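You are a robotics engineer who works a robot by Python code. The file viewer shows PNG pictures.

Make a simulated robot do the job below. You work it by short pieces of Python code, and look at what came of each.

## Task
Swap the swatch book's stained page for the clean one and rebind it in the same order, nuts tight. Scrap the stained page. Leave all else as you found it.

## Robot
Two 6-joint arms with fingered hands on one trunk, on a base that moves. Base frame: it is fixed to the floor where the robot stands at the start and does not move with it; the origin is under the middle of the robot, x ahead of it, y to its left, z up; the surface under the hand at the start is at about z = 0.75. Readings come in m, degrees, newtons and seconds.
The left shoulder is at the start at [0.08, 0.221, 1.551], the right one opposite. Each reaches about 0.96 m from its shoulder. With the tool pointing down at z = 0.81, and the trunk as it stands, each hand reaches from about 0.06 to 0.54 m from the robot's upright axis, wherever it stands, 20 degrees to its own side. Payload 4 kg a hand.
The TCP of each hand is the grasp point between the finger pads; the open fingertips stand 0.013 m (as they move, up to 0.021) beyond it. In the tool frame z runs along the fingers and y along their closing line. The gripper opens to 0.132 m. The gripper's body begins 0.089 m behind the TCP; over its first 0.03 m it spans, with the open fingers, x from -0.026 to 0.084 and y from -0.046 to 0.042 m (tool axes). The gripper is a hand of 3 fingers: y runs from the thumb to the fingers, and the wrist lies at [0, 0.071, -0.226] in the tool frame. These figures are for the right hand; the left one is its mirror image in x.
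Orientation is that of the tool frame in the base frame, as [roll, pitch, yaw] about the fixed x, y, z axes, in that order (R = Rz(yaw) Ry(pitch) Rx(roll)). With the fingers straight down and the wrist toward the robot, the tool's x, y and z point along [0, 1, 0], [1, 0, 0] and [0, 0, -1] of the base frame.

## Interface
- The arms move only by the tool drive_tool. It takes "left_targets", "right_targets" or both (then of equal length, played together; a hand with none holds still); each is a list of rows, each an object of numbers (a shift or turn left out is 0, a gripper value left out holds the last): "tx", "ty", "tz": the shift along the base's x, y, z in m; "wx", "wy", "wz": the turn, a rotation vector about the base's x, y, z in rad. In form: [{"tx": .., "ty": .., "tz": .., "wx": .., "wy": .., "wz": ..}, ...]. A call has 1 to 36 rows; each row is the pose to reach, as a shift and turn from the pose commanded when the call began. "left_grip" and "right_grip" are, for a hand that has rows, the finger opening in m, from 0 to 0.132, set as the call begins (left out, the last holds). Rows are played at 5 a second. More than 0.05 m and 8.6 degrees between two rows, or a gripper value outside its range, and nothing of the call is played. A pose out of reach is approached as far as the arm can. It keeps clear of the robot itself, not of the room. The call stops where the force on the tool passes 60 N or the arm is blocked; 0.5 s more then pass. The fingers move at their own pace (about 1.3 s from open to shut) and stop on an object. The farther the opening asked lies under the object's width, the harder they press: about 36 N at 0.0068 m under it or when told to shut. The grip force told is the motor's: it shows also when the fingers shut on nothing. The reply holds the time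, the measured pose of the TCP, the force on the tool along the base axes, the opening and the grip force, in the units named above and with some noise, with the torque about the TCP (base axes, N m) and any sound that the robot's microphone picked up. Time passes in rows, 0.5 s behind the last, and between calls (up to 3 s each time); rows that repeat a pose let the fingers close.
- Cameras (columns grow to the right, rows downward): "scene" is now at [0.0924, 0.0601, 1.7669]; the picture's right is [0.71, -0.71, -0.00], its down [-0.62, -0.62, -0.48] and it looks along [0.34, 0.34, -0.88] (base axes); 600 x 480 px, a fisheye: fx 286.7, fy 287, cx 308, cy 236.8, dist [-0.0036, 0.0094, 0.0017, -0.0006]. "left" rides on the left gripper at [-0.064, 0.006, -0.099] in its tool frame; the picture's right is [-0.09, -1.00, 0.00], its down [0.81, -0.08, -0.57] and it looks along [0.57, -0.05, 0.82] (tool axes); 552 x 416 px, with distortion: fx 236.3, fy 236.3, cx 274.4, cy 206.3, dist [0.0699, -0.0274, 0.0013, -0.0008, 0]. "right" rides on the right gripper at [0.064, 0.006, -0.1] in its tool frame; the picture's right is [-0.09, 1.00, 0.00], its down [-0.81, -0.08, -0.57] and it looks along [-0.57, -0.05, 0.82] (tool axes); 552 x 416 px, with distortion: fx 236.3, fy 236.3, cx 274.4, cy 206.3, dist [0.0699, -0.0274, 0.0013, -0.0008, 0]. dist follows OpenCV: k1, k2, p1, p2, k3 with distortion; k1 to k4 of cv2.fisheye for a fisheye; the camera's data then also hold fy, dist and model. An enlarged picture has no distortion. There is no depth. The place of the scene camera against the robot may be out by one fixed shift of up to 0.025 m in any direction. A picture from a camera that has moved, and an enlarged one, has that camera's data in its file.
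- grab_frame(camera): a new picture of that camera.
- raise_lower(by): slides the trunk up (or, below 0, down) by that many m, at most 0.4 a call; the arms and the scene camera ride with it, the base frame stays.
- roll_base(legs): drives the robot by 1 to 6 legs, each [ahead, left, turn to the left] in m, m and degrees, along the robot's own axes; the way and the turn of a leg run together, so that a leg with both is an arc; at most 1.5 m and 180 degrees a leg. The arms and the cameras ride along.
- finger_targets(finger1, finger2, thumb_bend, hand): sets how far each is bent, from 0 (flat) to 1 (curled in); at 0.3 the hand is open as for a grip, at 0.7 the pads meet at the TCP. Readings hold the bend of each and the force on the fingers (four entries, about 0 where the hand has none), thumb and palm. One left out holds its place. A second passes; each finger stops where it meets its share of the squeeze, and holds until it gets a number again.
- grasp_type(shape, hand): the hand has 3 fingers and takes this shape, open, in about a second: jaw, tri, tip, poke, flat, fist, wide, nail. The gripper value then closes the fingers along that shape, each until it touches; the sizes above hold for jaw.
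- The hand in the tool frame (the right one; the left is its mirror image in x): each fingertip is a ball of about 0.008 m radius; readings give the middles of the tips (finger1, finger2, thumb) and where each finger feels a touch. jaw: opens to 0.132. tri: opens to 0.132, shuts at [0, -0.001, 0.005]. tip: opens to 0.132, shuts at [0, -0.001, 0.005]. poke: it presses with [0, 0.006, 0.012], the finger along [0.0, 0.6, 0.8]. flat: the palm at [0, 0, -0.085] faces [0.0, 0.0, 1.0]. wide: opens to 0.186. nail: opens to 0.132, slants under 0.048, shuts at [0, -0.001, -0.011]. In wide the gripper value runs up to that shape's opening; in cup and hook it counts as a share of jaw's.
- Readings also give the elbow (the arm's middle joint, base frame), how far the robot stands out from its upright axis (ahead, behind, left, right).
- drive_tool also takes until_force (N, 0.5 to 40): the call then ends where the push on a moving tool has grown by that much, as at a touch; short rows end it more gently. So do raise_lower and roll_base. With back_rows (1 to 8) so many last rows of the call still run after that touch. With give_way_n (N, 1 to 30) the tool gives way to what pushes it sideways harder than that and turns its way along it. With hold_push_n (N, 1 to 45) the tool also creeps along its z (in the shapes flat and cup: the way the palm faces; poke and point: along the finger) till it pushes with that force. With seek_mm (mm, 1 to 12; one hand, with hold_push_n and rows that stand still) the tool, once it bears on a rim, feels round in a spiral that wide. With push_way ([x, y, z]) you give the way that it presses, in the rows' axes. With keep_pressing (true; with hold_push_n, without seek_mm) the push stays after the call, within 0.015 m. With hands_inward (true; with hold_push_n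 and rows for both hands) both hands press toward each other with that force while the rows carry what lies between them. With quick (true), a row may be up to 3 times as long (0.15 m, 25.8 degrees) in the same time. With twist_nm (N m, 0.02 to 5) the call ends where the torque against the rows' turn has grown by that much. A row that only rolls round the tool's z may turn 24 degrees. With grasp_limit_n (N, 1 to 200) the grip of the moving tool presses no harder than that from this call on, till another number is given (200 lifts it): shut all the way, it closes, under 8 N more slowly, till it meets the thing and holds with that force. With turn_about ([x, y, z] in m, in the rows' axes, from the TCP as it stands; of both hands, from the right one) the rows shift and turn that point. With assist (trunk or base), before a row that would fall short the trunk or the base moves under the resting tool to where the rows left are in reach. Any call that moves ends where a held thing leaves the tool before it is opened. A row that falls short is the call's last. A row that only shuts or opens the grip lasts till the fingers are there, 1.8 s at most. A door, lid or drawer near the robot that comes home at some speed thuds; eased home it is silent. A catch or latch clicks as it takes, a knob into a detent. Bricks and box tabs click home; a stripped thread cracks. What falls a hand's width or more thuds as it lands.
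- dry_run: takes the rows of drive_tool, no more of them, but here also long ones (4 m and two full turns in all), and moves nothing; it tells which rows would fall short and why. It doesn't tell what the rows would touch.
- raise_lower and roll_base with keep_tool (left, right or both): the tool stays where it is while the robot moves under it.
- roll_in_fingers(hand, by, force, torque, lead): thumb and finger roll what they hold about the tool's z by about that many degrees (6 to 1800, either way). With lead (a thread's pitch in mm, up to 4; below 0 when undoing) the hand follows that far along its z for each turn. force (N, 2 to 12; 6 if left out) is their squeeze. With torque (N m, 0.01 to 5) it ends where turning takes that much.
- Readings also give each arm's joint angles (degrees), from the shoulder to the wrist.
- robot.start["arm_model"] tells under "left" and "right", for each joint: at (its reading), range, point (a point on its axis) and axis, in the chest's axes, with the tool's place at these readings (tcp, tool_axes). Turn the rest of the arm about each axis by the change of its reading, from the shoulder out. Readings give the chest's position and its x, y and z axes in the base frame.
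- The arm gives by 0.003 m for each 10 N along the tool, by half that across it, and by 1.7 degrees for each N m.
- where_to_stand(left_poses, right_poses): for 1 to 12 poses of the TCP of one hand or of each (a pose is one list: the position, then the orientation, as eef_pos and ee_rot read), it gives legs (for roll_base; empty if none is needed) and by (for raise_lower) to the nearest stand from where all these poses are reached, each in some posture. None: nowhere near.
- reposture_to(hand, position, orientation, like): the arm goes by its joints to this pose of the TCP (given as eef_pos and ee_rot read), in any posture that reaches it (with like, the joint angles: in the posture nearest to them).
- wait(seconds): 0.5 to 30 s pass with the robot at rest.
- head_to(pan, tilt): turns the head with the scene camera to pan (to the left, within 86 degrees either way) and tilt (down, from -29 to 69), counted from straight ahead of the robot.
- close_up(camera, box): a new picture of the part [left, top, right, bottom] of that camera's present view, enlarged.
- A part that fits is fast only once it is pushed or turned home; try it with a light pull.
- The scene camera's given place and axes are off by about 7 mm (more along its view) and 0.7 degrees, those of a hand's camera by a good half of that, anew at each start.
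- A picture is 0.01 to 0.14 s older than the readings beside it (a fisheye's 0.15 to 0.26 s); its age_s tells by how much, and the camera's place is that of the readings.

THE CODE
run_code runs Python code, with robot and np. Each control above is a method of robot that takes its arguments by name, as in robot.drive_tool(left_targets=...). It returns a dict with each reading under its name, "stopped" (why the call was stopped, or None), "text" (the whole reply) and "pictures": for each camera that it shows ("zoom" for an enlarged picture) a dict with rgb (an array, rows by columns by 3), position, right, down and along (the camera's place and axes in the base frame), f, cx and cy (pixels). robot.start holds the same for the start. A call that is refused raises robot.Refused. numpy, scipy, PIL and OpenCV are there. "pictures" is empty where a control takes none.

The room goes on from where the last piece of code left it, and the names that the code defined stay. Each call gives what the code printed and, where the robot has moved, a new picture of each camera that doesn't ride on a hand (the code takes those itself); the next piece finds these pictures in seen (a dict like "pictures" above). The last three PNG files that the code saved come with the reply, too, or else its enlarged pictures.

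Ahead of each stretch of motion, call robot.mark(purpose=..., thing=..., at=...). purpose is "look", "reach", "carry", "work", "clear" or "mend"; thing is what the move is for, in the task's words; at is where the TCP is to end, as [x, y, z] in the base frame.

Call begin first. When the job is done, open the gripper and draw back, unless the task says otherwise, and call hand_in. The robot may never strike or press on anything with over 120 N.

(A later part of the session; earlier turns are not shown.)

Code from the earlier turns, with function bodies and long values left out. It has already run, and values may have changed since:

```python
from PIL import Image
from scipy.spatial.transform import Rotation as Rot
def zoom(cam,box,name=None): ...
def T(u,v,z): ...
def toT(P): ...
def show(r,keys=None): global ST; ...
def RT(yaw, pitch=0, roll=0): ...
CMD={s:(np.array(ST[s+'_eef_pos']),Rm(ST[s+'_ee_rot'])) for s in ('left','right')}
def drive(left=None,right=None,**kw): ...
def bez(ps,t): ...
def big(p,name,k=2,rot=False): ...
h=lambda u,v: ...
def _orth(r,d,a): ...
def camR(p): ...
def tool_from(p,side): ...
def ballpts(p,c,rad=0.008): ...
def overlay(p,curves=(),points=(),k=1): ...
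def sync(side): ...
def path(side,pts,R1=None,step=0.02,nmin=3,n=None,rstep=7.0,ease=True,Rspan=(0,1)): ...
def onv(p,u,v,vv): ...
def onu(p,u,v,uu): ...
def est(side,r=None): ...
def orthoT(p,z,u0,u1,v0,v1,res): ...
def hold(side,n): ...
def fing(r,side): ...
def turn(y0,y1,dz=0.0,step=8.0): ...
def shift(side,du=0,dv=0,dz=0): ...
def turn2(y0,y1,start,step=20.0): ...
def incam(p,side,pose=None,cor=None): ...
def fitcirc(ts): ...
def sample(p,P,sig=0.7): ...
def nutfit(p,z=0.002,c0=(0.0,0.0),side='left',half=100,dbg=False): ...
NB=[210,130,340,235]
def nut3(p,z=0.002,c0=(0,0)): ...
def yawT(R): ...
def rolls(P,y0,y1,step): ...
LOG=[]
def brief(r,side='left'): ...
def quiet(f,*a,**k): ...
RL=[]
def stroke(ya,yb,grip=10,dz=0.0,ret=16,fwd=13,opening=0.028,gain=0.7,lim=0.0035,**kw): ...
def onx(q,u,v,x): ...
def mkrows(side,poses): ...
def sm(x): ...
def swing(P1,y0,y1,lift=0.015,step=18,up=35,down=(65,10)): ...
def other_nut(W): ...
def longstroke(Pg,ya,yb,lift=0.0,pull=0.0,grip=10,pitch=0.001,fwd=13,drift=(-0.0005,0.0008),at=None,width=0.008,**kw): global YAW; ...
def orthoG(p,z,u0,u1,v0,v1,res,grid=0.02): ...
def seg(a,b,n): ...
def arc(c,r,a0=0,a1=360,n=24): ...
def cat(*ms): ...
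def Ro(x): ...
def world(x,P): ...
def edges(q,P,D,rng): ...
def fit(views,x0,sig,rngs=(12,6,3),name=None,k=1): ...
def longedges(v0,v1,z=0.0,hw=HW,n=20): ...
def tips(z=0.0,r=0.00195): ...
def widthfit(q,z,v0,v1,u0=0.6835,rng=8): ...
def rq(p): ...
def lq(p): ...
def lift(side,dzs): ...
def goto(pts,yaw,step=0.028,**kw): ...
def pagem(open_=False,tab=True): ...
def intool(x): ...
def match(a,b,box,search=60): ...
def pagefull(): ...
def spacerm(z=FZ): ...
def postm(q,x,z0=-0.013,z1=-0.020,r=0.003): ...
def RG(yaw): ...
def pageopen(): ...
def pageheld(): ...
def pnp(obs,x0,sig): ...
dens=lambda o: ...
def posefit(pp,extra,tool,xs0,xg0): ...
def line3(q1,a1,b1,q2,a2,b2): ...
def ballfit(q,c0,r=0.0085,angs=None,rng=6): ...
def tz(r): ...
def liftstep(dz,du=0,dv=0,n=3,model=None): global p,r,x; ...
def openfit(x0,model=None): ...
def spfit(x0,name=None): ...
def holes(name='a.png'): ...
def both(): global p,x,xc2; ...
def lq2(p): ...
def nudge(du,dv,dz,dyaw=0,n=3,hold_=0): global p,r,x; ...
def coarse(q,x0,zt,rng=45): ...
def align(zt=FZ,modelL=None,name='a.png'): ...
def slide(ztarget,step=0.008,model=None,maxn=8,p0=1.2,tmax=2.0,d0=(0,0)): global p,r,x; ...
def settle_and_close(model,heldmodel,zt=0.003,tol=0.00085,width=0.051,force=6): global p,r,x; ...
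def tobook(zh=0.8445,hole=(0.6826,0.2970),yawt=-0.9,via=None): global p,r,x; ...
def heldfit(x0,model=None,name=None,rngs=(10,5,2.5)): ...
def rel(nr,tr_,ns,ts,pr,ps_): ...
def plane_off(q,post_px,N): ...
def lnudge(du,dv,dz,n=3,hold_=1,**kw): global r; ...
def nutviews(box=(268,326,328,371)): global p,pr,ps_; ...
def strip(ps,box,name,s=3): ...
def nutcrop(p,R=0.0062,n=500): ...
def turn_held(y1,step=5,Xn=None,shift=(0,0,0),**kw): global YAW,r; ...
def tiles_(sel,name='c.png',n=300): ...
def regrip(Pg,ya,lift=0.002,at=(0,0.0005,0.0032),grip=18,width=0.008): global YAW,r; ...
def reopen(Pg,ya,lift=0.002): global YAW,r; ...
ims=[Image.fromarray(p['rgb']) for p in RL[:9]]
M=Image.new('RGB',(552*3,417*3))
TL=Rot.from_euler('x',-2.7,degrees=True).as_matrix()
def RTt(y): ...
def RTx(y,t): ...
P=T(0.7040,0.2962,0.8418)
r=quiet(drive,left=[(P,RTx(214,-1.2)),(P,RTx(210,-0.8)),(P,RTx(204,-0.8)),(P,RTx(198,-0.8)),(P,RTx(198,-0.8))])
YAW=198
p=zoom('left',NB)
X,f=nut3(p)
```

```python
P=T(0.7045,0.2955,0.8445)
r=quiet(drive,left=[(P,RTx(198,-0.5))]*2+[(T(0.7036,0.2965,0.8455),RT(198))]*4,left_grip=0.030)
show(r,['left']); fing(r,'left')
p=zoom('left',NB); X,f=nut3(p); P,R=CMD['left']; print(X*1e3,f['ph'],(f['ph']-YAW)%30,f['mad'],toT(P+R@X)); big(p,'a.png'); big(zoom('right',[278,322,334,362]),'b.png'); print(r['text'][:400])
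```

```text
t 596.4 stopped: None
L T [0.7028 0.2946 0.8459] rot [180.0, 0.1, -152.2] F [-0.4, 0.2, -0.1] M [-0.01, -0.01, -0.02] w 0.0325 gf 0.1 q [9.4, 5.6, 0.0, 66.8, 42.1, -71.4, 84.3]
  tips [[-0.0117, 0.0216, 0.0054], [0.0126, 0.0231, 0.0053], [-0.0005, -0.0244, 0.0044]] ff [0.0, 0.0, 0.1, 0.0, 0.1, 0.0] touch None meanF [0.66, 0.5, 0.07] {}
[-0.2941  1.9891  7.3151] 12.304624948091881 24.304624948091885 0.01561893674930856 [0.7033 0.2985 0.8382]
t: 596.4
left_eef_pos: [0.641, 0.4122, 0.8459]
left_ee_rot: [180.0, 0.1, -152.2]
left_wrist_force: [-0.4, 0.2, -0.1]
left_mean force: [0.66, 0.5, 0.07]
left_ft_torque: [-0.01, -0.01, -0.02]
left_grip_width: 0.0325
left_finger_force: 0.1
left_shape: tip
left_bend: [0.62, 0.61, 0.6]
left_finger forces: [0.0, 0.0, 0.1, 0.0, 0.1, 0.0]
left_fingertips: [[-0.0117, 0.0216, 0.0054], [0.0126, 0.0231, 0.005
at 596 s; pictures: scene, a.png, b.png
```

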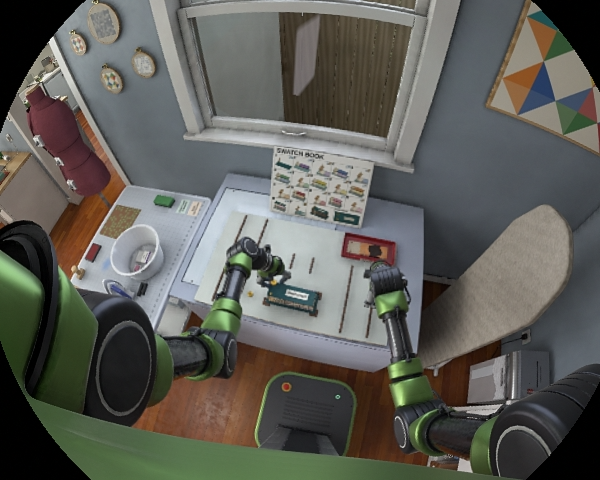

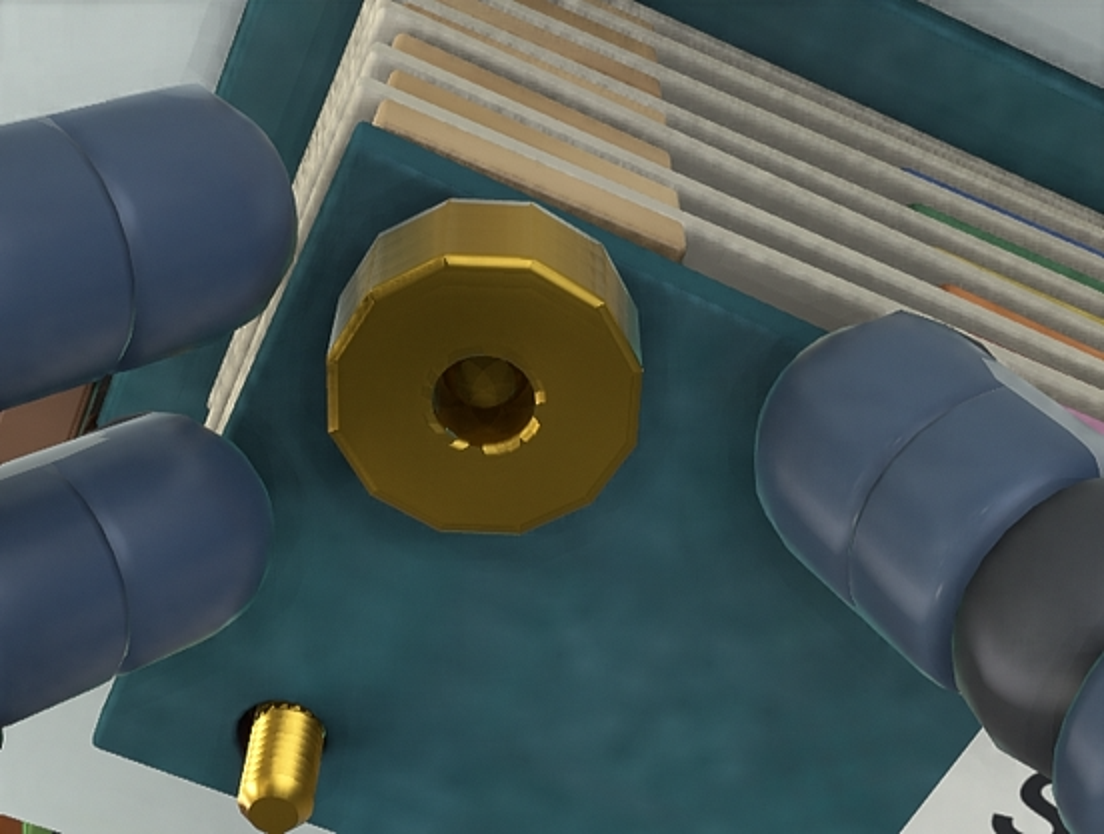

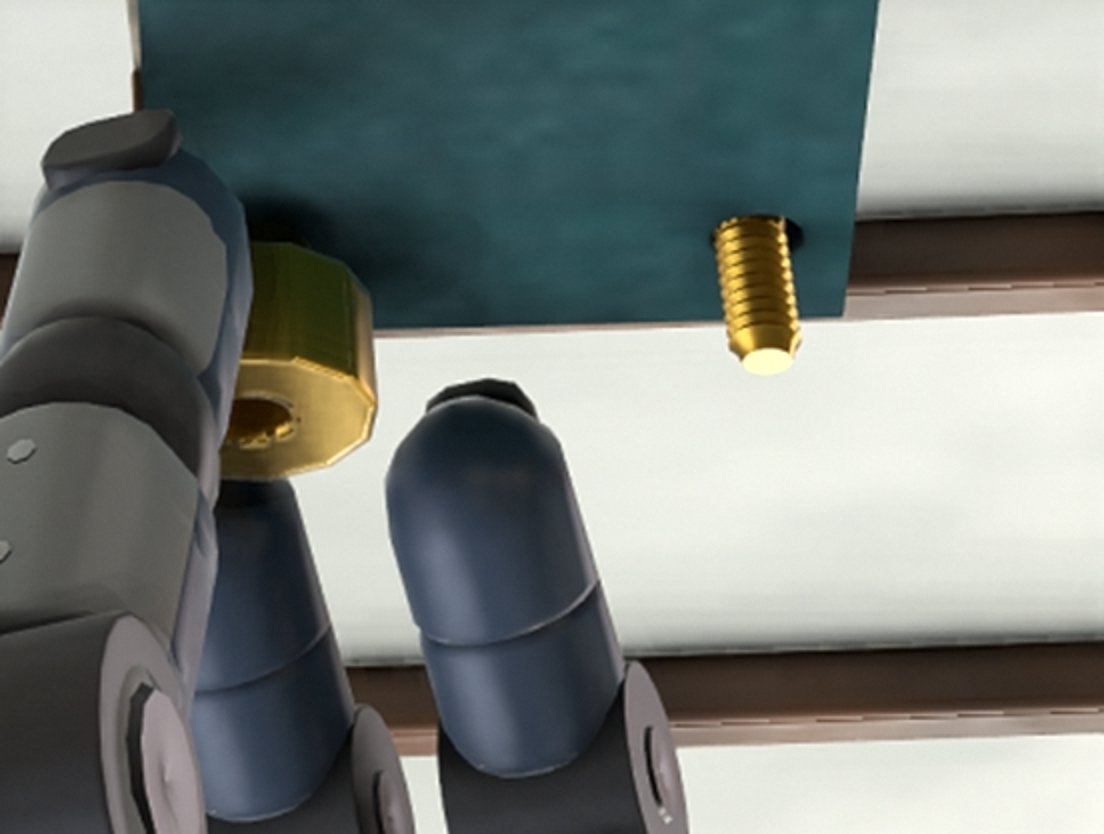

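```python
q=f['q']; zc=X[2]+0.012
def tool_on(px,z):
    d=q['along']+q['right']*(px[0]-q['cx'])/q['f']+q['down']*(px[1]-q['cy'])/q['f']; return q['position']+d*(z-q['position'][2])/d[2]
P,R=CMD['left']
for px in [(360,124),(95,742),(825,330),(280,722)]:
    print(px,(toT(R@(tool_on(h(*px) if False else (px[0]/2,px[1]/2),zc)-X))-toT(np.zeros(3)))*1e3)
Pg=T(0.7036,0.2976,0.8432)
robot.mark(purpose="work",thing="tighten far nut",at=[float(x) for x in Pg])
sw=[(p_,R_) for p_,R_ in rolls(Pg,198,10,16)]; n=len(sw)
sw=[(P+(Pg-P)*[sm((i+1)/n),sm((i+1)/n),sm(((i+1)/n-0.6)/0.4)],R_@Rot.from_euler('x',-1.2*(i+1)/n,degrees=True).as_matrix()) for i,(p_,R_) in enumerate(sw)]
r=quiet(drive,left=sw+[sw[-1]]*2,left_grip=0.026,quick=True); YAW=10
show(r,['left']); fing(r,'left')
p=zoom('left',NB); X,f=nut3(p); P,R=CMD['left']; print(X*1e3,f['ph'],(f['ph']-YAW)%30,f['mad'],toT(P+R@X)); big(p,'a.png'); big(zoom('right',[278,322,334,362]),'b.png')
```

```text
(360, 124) [  9.4763  12.8475 -12.    ]
(95, 742) [-47.6266  14.7505 -12.    ]
(825, 330) [  8.3059 -21.9263 -12.    ]
(280, 722) [-39.7552   1.695  -12.    ]
t 599.4 stopped: None
L T [0.703  0.2958 0.8432] rot [178.7, 0.4, 19.6] F [0.5, -0.3, 0.0] M [0.02, -0.02, -0.01] w 0.0261 gf 0.0 q [-9.2, 11.6, 0.0, 58.8, -36.4, -85.7, -63.9]
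  tips [[-0.0111, 0.0209, 0.0051], [0.0113, 0.0211, 0.0055], [-0.0005, -0.0222, 0.0035]] ff [0.2, 0.1, 0.0, 0.1, 0.1, 0.0] touch None meanF [0.41, -0.13, -0.05] {}
[ 0.911  -1.0108  5.0394] 4.722640130554429 24.722640130554428 0.026726062900099545 [0.7043 0.2986 0.8381]
at 599 s; pictures: scene, a.png, b.png
```

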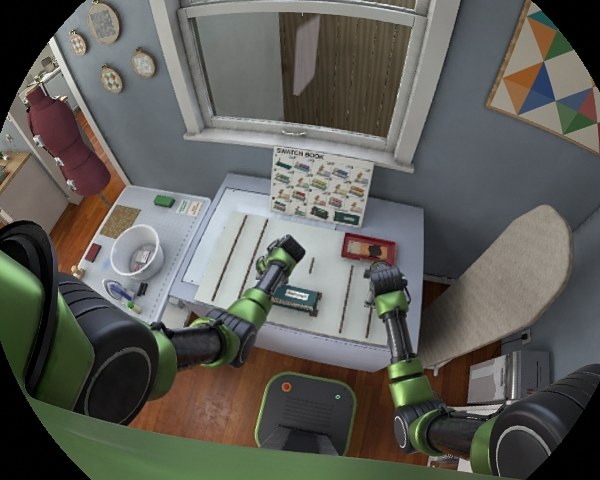

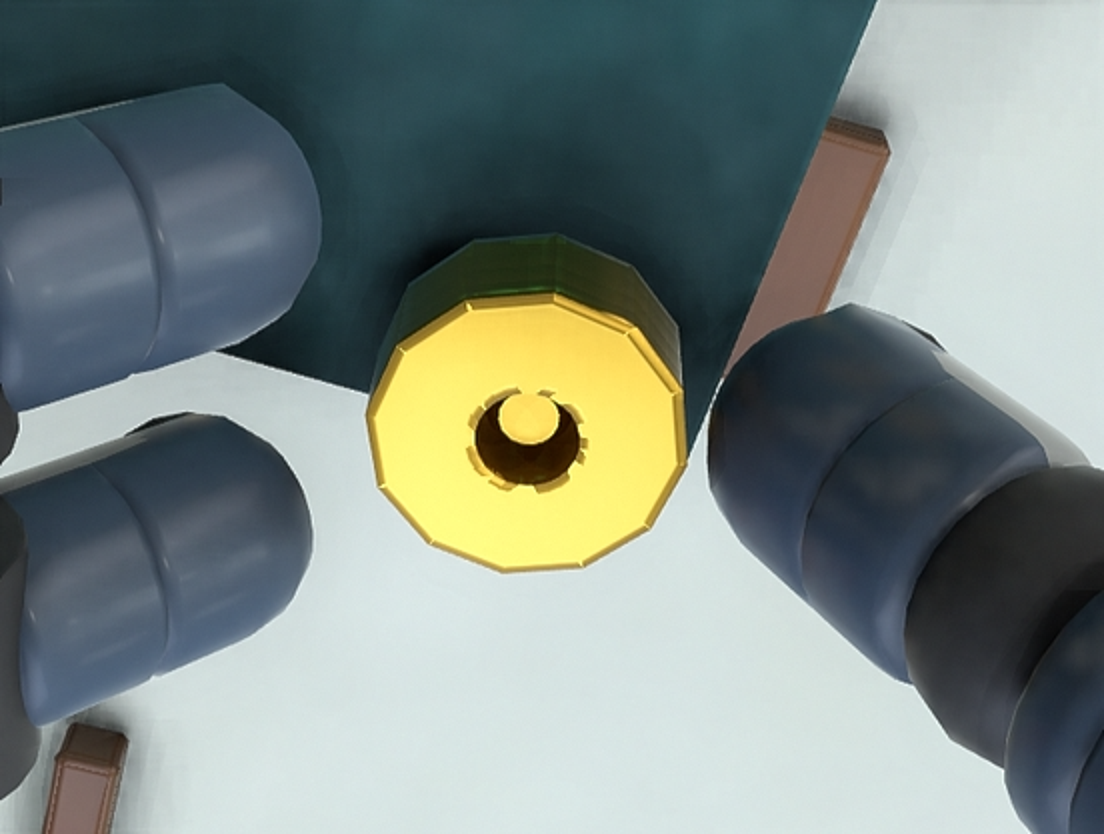

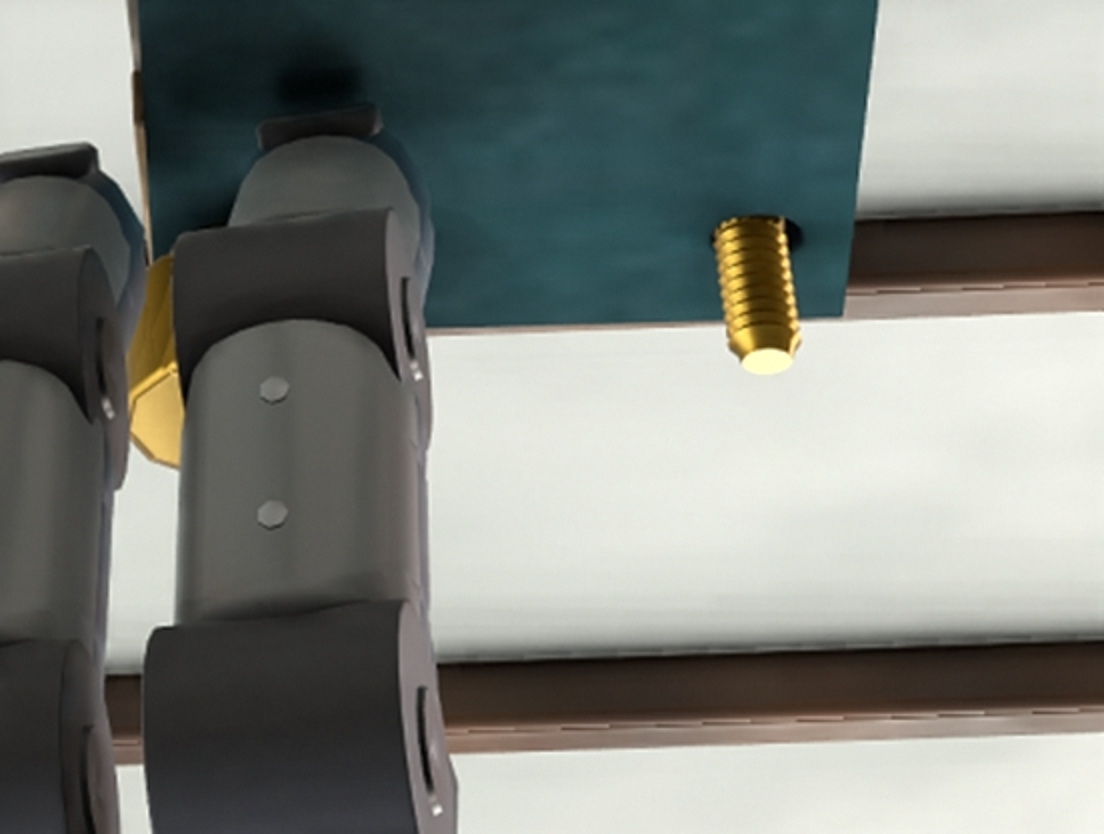

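```python
P0=CMD['left'][0]; P1=T(0.7038,0.2988,0.8412)
ps=[(P0+(P1-P0)*[t,t,t*t],RTx(10-15*min(1,t*1.4),-1.2)) for t in (0.25,0.5,0.75,1,1,1)]
r=quiet(drive,left=ps,until_force=3); YAW=-5
show(r,['left']); fing(r,'left')
p=zoom('left',NB); X,f=nut3(p); P,R=CMD['left']; print(X*1e3,f['ph'],(f['ph']-YAW)%30,f['mad'],toT(P+R@X)); big(p,'a.png'); big(zoom('right',[278,322,334,362]),'b.png')
```

```text
t 601.0 stopped: stopped in row 6 (left hand): the force on the tool changed by as much as was asked; the commanded pose now lies on the row's line, as far along as the tool got
L T [0.7023 0.297  0.8428] rot [178.6, 0.4, 4.8] F [0.1, -0.1, 0.7] M [-0.04, 0.01, -0.03] w 0.0261 gf 0.1 q [-9.5, 8.6, 0.0, 62.7, -39.6, -77.9, -75.4]
  tips [[-0.0111, 0.0209, 0.0051], [0.0113, 0.0211, 0.0055], [-0.0005, -0.0222, 0.0035]] ff [0.2, 0.0, 0.0, 0.0, 0.1, 0.0] touch None meanF [0.04, -0.72, 3.48] {}
[0.9883 0.406  4.073 ] 20.017694501041966 25.017694501041966 0.030920148239920592 [0.7032 0.2964 0.8387]
at 601 s; pictures: scene, a.png, b.png
```

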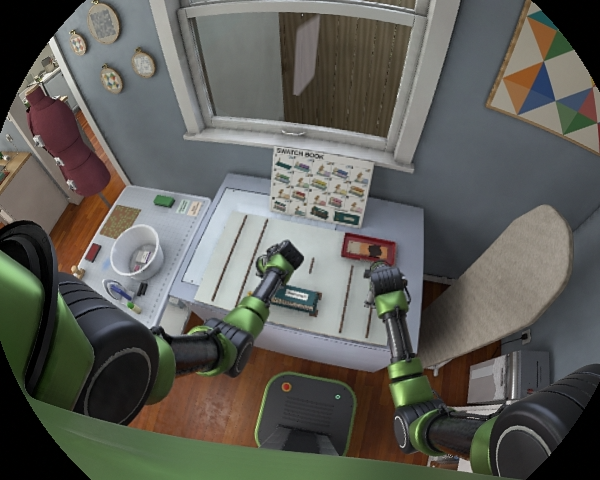

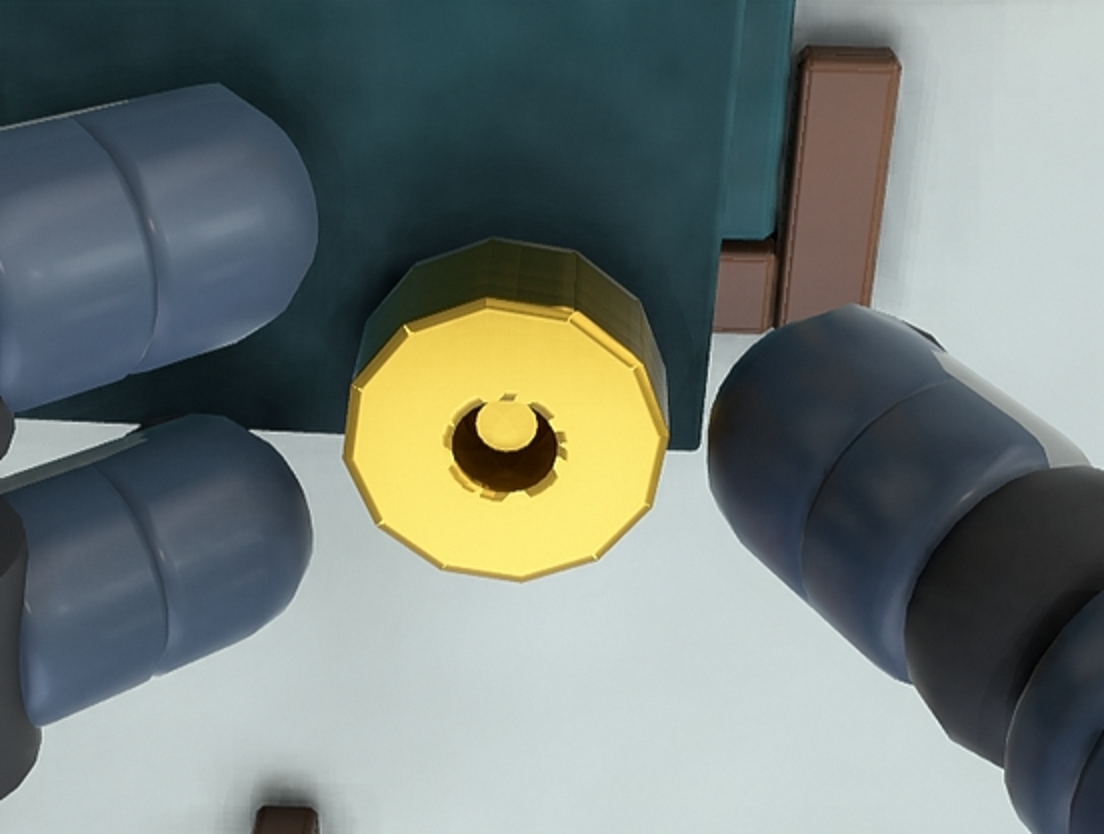

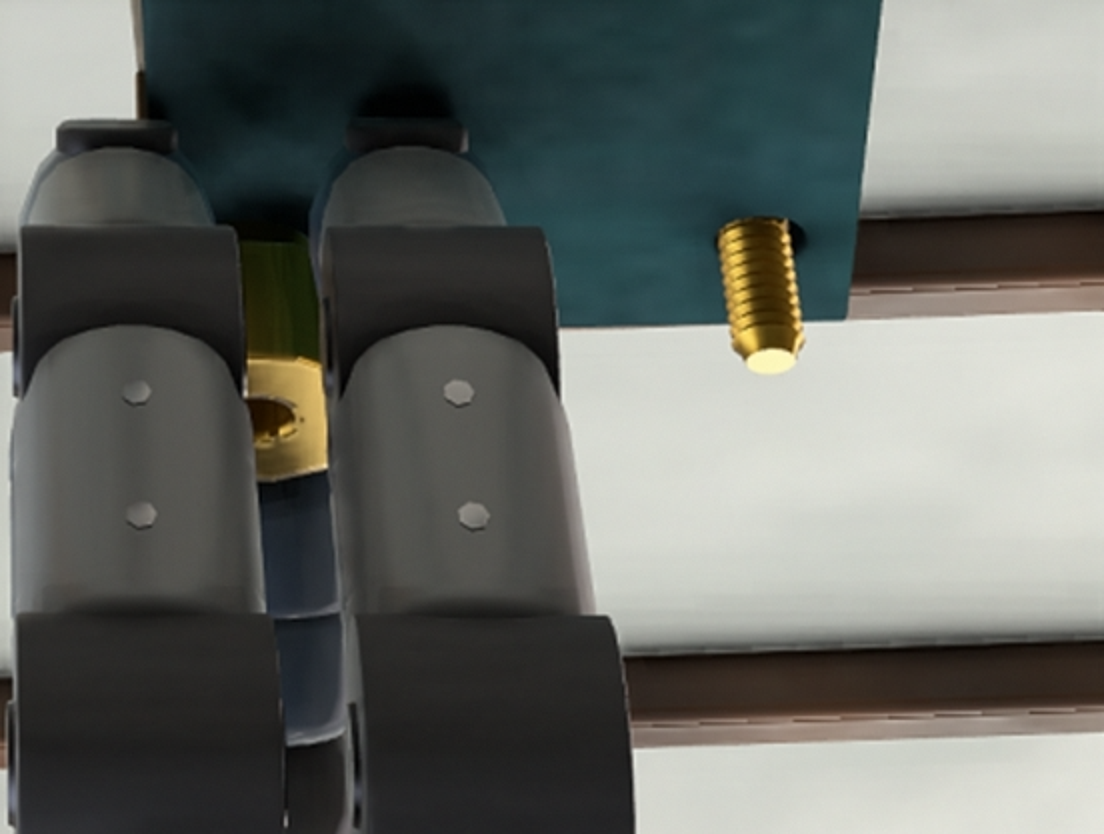

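```python
P=T(0.7031,0.2977,0.8412)
r=quiet(drive,left=[(P+[0,0,0.0007],RTx(-5,-2.7)),(P,RTx(-5,-4))]+[(P,RTx(-5,-4))]*4,left_grip=0.008,grasp_limit_n=20)
show(r,['left']); fing(r,'left')
p=zoom('left',NB); X,f=nut3(p); print(X*1e3,f['ph'],(f['ph']-YAW)%30,f['mad']); big(p,'a.png'); big(zoom('right',[278,322,334,362]),'b.png')
```

```text
t 602.3 stopped: None
L T [0.7051 0.299  0.8395] rot [175.9, -0.3, 5.4] F [0.0, 2.5, 1.1] M [-0.02, 0.04, 0.02] w 0.0149 gf 20.0 q [-7.7, 8.3, 0.0, 63.2, -37.3, -76.3, -76.6]
  tips [[-0.0117, 0.0127, 0.0039], [0.0123, 0.0113, 0.0046], [-0.001, -0.0133, 0.0021]] ff [10.8, 7.5, 0.0, 0.1, 16.7, 0.0] touch [[-0.0094, 0.0105, 0.0063], [0.0072, 0.0071, 0.0037], [0.0008, -0.0086, 0.0033]] meanF [0.49, 0.71, 1.98] {}
[-1.1536  2.3612  0.8638] 21.36648734333812 26.36648734333812 0.11364974957058047
at 602 s; pictures: scene, a.png, b.png
```

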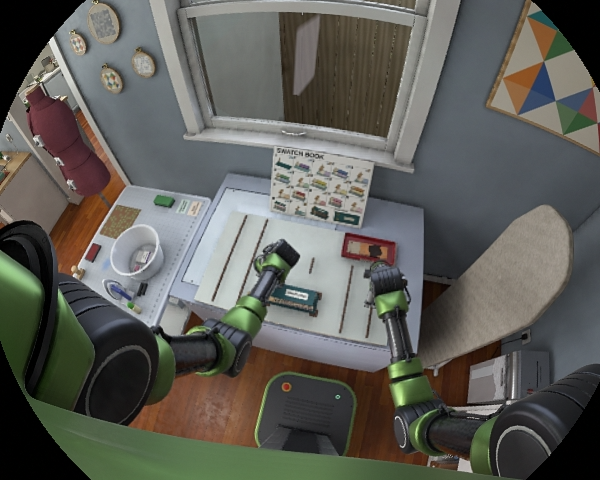

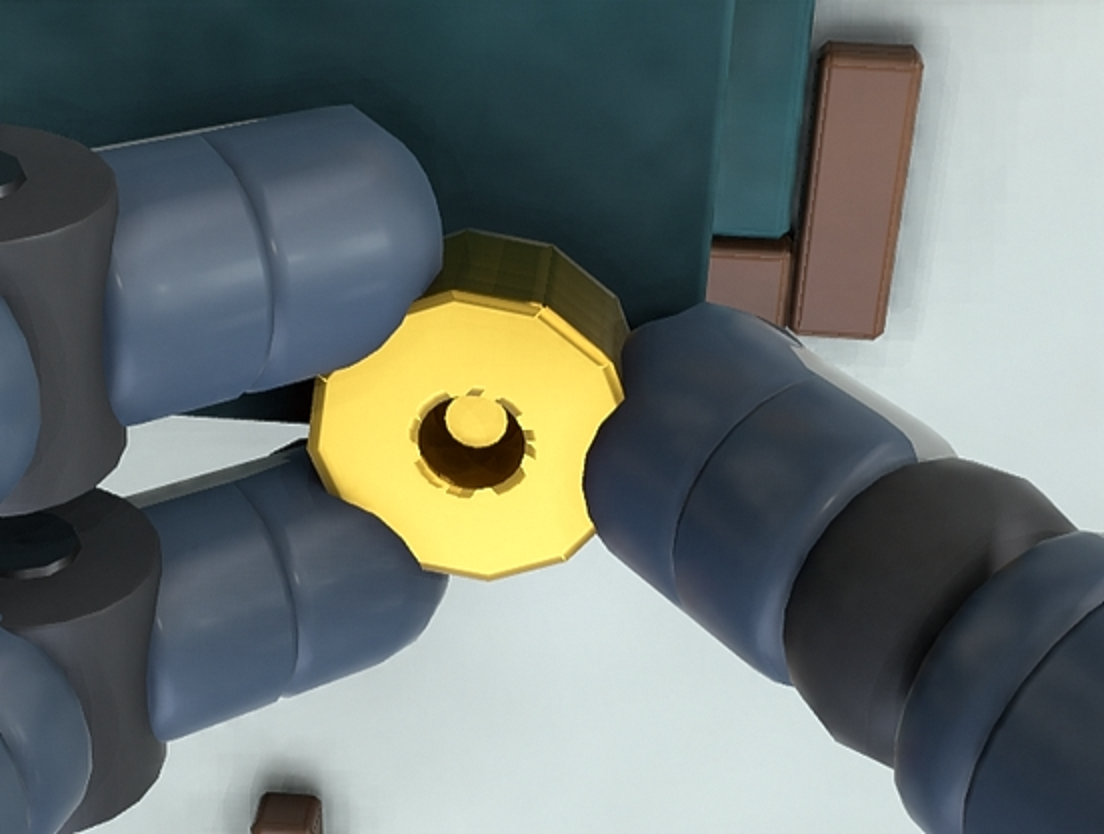

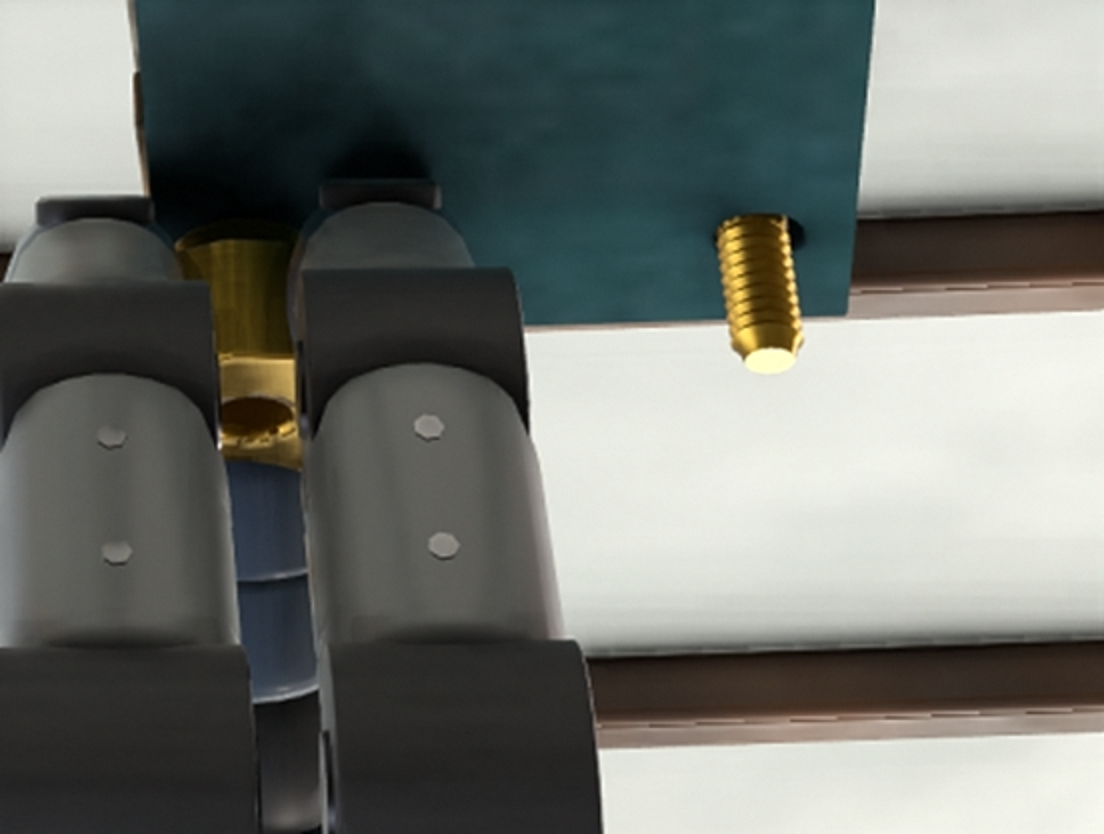

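```python
def turn_t(y1,tilt,step=4,Xn=(0,0.0018,0.0015),shift=(0,0,0),base=None,pitch=0.001,**kw):
    global YAW,r
    P,R=CMD['left']; y0=YAW; Xn=np.array(Xn,float)
    if base is not None: P=base
    AX=P+R@Xn; n=int(np.ceil(abs(y1-y0)/step)); ys=y0+(y1-y0)*np.arange(1,n+1)/n
    ps=[(AX+T(*shift)*min(1,(i+1)/3)+[0,0,pitch*(y-y0)/360]-RTx(y,tilt)@Xn,RTx(y,tilt)) for i,y in enumerate(ys)]
    r=quiet(drive,left=ps,**kw); YAW=y1 if not r['stopped'] and 'hold_push_n' not in kw else (yawT(CMD['left'][1])+90)%360-90
    p=zoom('left',NB); X,f=nut3(p); LOG.append((None,p))
    print('yaw %.1f nut tool'%YAW,X*1e3,'ph %.1f'%f['ph'],'ph-yaw %.1f'%((f['ph']-YAW)%30),'mad %.2f'%f['mad']); show(r,['left']); fing(r,'left')
    import re; print([l for l in r['text'].split('\n') if re.search('sound|hear|crack|click|thud',l)])
    return p
p=turn_t(-71,-4,step=3,base=T(0.7043,0.2988,0.8402),twist_nm=0.13); big(p,'a.png'); big(zoom('right',[278,322,334,362]),'b.png')
```

```text
yaw -71.0 nut tool [-0.9856  2.8944  1.0925] ph 21.2 ph-yaw 2.2 mad 0.11
t 608.1 stopped: None
L T [0.7072 0.2964 0.8413] rot [175.8, -0.1, -60.7] F [-0.2, -3.6, 2.3] M [-0.04, 0.06, 0.06] w 0.0146 gf 20.4 q [-2.8, 0.7, 0.0, 72.3, -19.2, -40.6, -147.4]
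  tips [[-0.0117, 0.0127, 0.0039], [0.0123, 0.0113, 0.0046], [0.0007, -0.0126, 0.0021]] ff [12.1, 13.2, 0.0, 0.1, 15.4, 0.0] touch [[-0.0081, 0.0094, 0.0052], [0.0089, 0.0078, 0.0054], [-0.0001, -0.0072, 0.003]] meanF None {}
[]
at 608 s; pictures: scene, a.png, b.png
```

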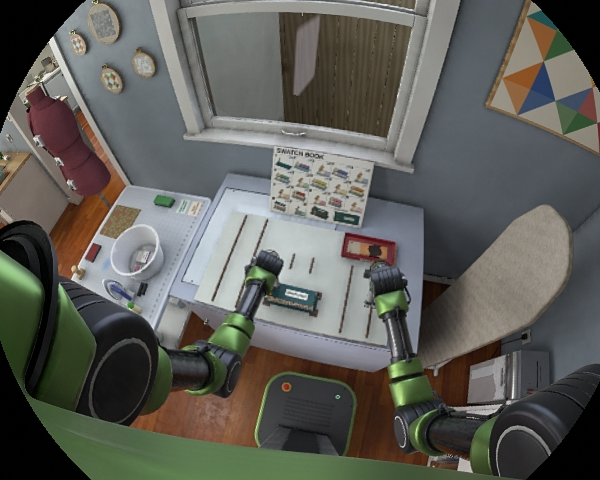

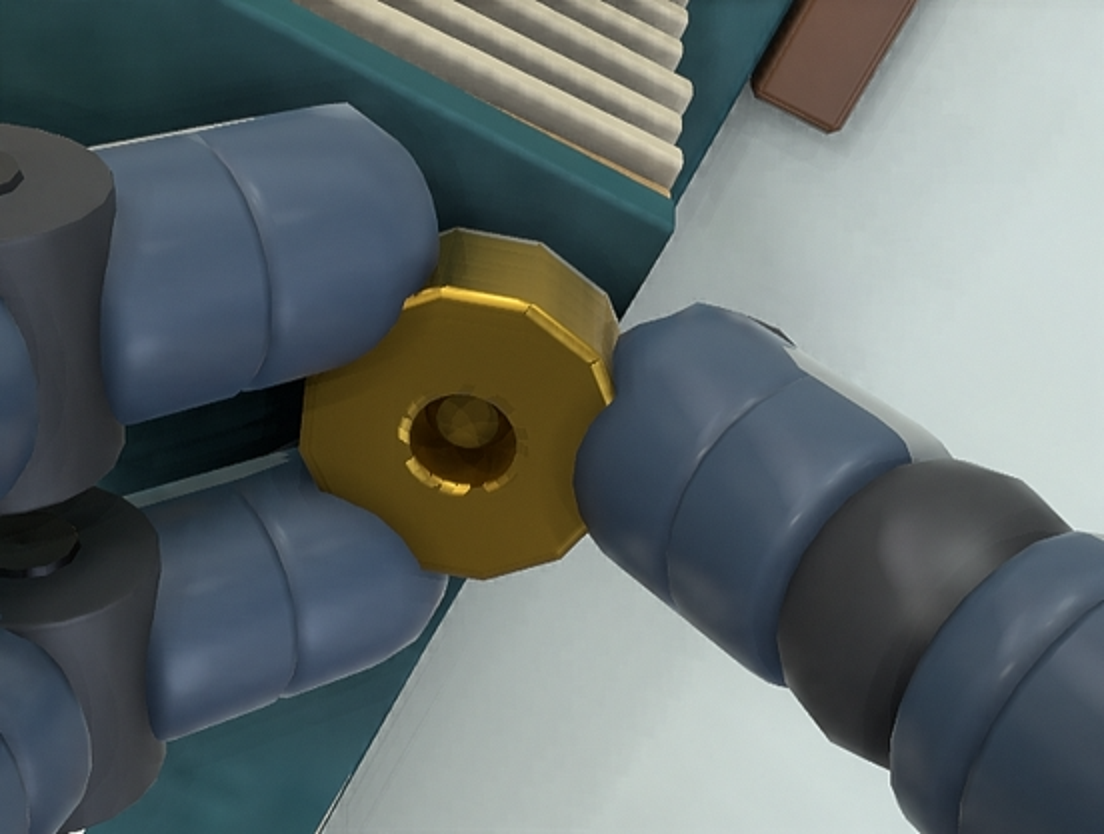

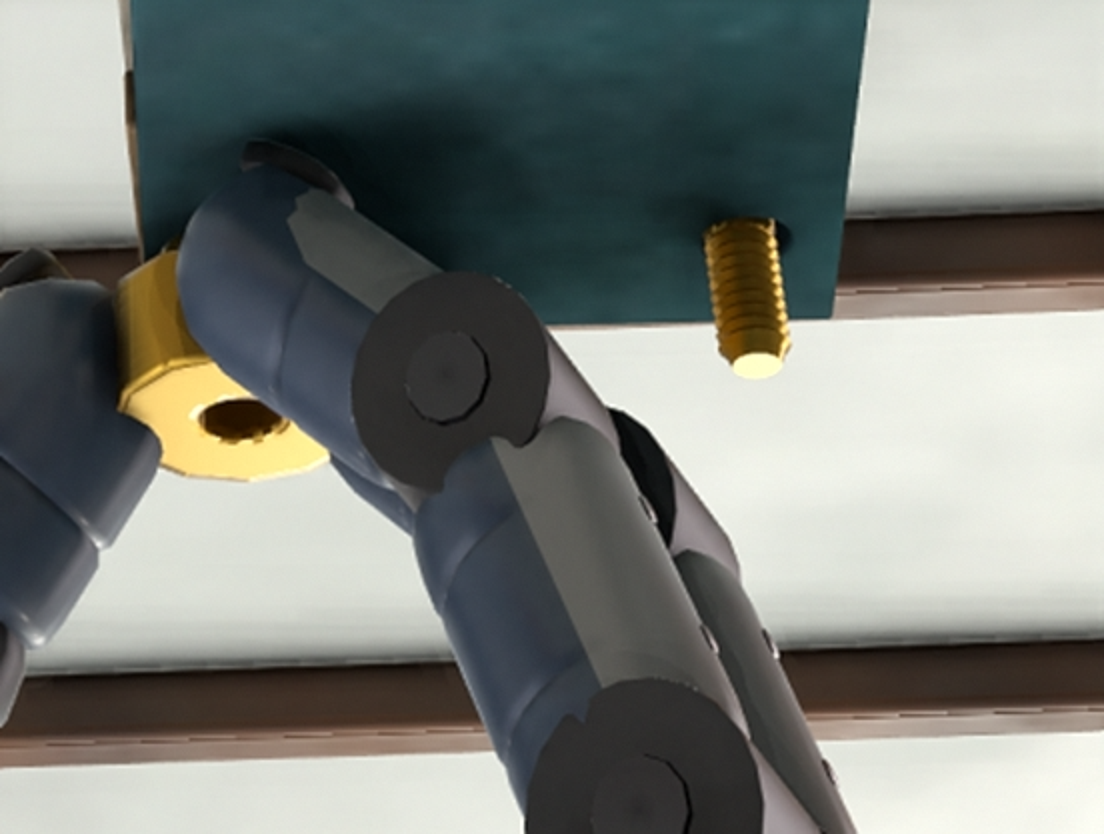

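```python
def swing_t(Pg,ya,t0,t1,lift=0.003,width=0.026,n_end=2):
    global YAW,r
    P,R=CMD['left']
    sw=swing(Pg,YAW,ya,lift); n=len(sw)
    sw=[(p_,R_@Rot.from_euler('x',t0+(t1-t0)*(i+1)/n,degrees=True).as_matrix()) for i,(p_,R_) in enumerate(sw)]
    r=quiet(drive,left=[(P+[0,0,0.001],R)]+sw+[sw[-1]]*n_end,left_grip=width,quick=True); YAW=ya if not r['stopped'] else (yawT(CMD['left'][1])+90)%360-90
    p=zoom('left',NB); X,f=nut3(p); P,R=CMD['left']; W=toT(P+R@X); LOG.append((W,p)); RL.append(zoom('right',[278,322,334,362]))
    print('free: nut tool',X*1e3,'world',W,'ph %.1f ph-yaw %.1f mad %.3f'%(f['ph'],(f['ph']-YAW)%30,f['mad']),'F',r.get('left_mean force') or r['left_wrist_force'],'read',toT(r['left_eef_pos']),r['stopped'])
    return X,f
Pg=T(0.7034,0.2972,0.8425)
robot.mark(purpose="work",thing="tighten far nut",at=[float(x) for x in Pg])
X,f=swing_t(Pg,228,-4,-1)
big(RL[-1],'b.png'); big(LOG[-1][1],'a.png'); strip(RL[-3:],(45,90,195,290),'c.png')
```

```text
free: nut tool [-0.0957  0.2442  3.5684] world [0.7032 0.2975 0.8389] ph 17.0 ph-yaw 29.0 mad 0.023 F [0.41, 0.19, 0.11] read [0.7035 0.2965 0.8428] None
at 613 s; pictures: scene, b.png, a.png, c.png
```

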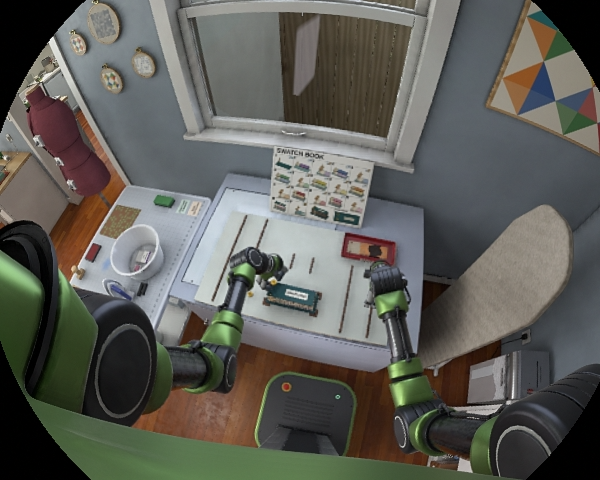

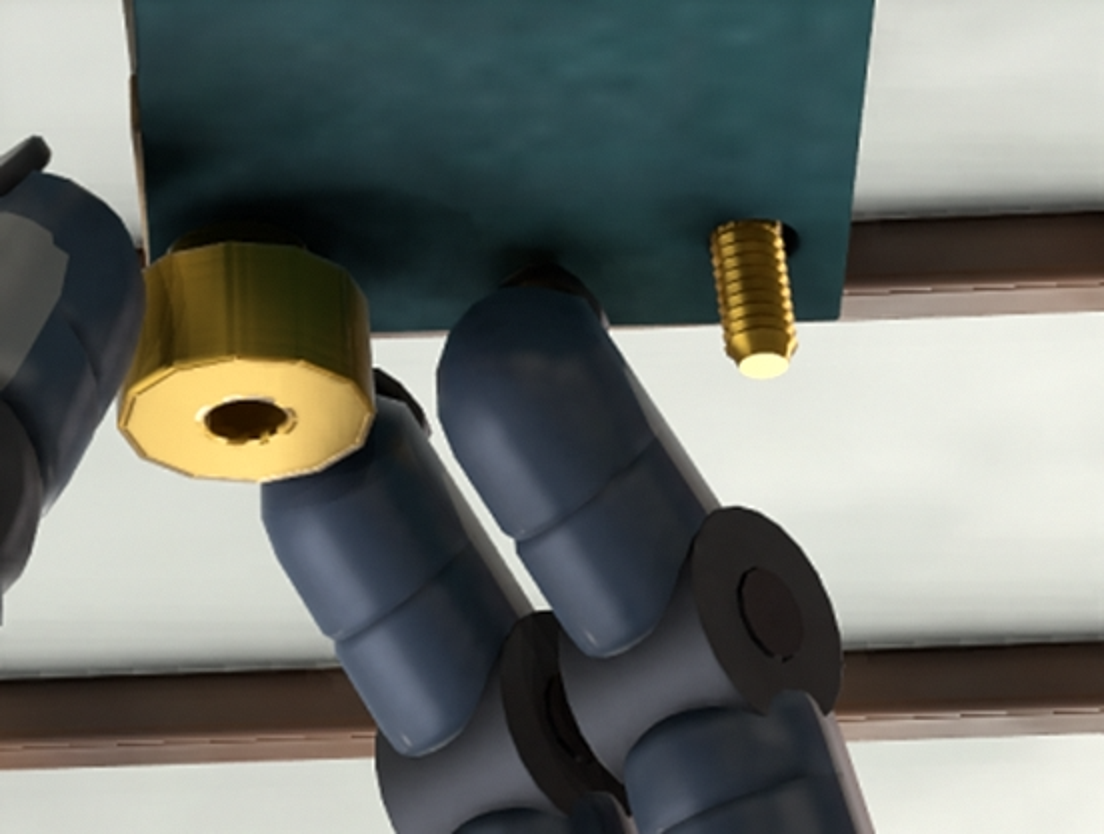

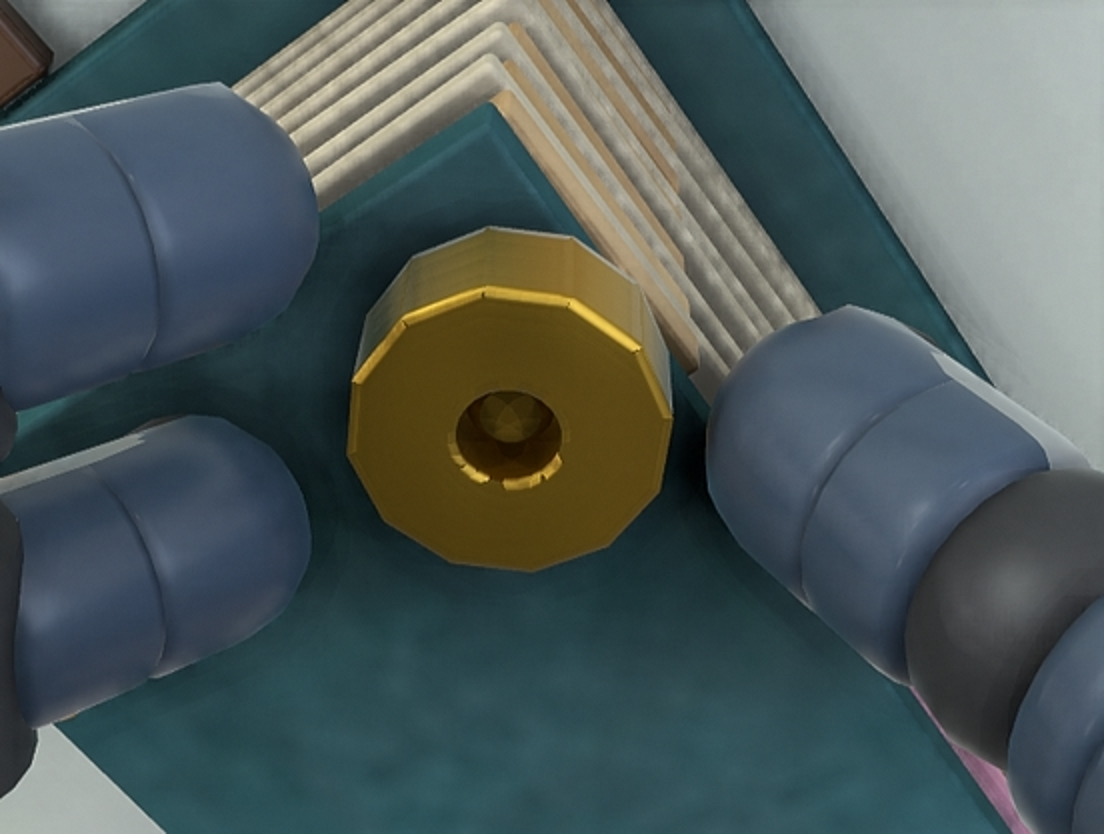

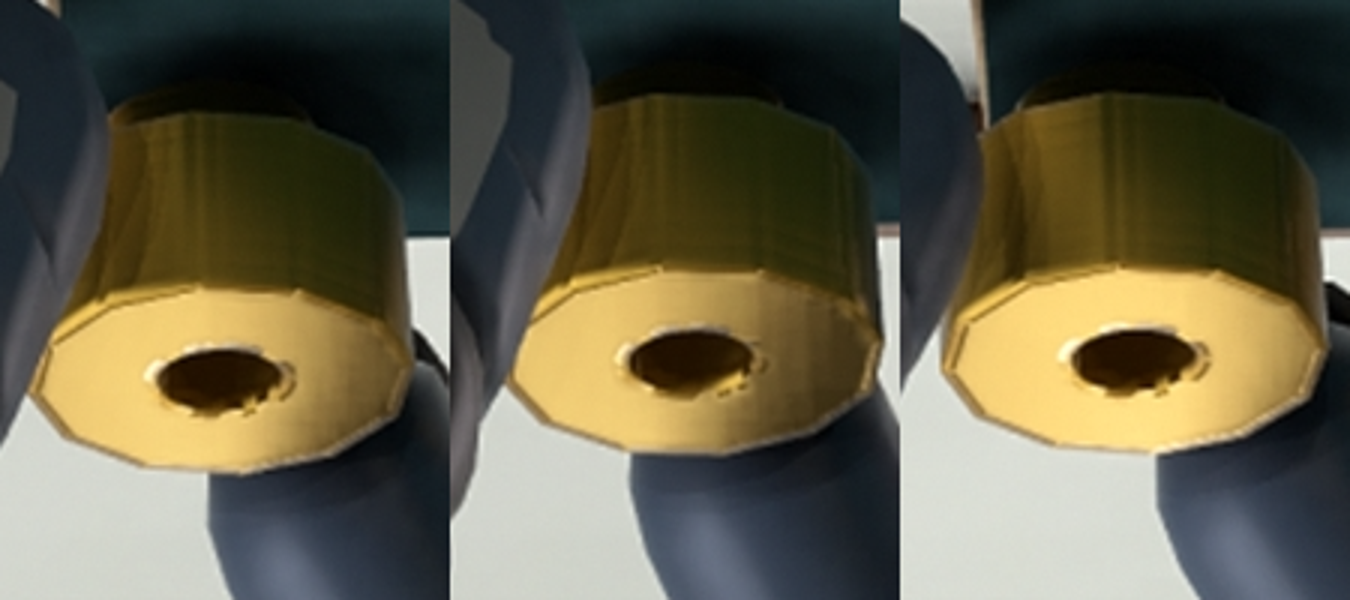

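```python
P,R=CMD['left']; P=P+T(0.0003,-0.0006,0)
r=quiet(drive,left=[(P,R)]*3+[(P+[0,0,-0.0008],R),(P+[0,0,-0.0016],R)],left_grip=0.008,grasp_limit_n=20)
show(r,['left']); fing(r,'left')
tz=[t[2] if t else 9 for t in r.get('left_touch') or [None]]
if max(tz)<0.008 and abs(r['left_ft_torque'][2])<0.09:
    p=turn_t(80,-1,step=5.5,Xn=(0,0.0015,0.002),shift=(0.0002,0.0004,-0.0002),twist_nm=0.14); big(p,'a.png'); big(zoom('right',[278,322,334,362]),'b.png')
else:
    big(zoom('left',NB),'a.png'); big(zoom('right',[278,322,334,362]),'b.png')
```

```text
t 614.8 stopped: None
L T [0.7041 0.2968 0.8419] rot [179.0, -0.3, -121.9] F [2.0, -2.7, 0.8] M [0.04, 0.02, 0.03] w 0.0158 gf 20.2 q [7.1, 1.2, 0.0, 71.4, 37.9, -51.6, 112.1]
  tips [[-0.0122, 0.0114, 0.0046], [0.012, 0.0123, 0.0041], [-0.0005, -0.0146, 0.0033]] ff [9.4, 7.5, 0.1, 0.0, 16.8, 0.0] touch [[-0.0077, 0.0091, 0.0058], [0.0065, 0.0089, 0.0045], [0.0006, -0.0086, 0.0029]] meanF None {}
yaw 80.0 nut tool [0.7228 3.3737 2.7495] ph 1.0 ph-yaw 11.0 mad 0.30
t 620.8 stopped: None
L T [0.7011 0.2985 0.8414] rot [179.5, -0.2, 89.8] F [-4.6, -4.2, 11.0] M [0.11, 0.35, -0.01] w 0.008 gf 1.8 q [-1.6, 22.7, 0.0, 41.6, -6.0, -103.3, -8.3]
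  tips [[-0.012, 0.0069, 0.0038], [0.0116, 0.0109, 0.0049], [-0.0006, -0.0122, 0.003]] ff [4.1, 1.8, 0.1, 0.0, 1.5, 0.0] touch [[-0.0097, 0.0072, 0.0051], [0.0082, 0.0089, 0.0085], [-0.003, -0.0101, 0.0094]] meanF None {}
[]
at 621 s; pictures: scene, a.png, b.png
```

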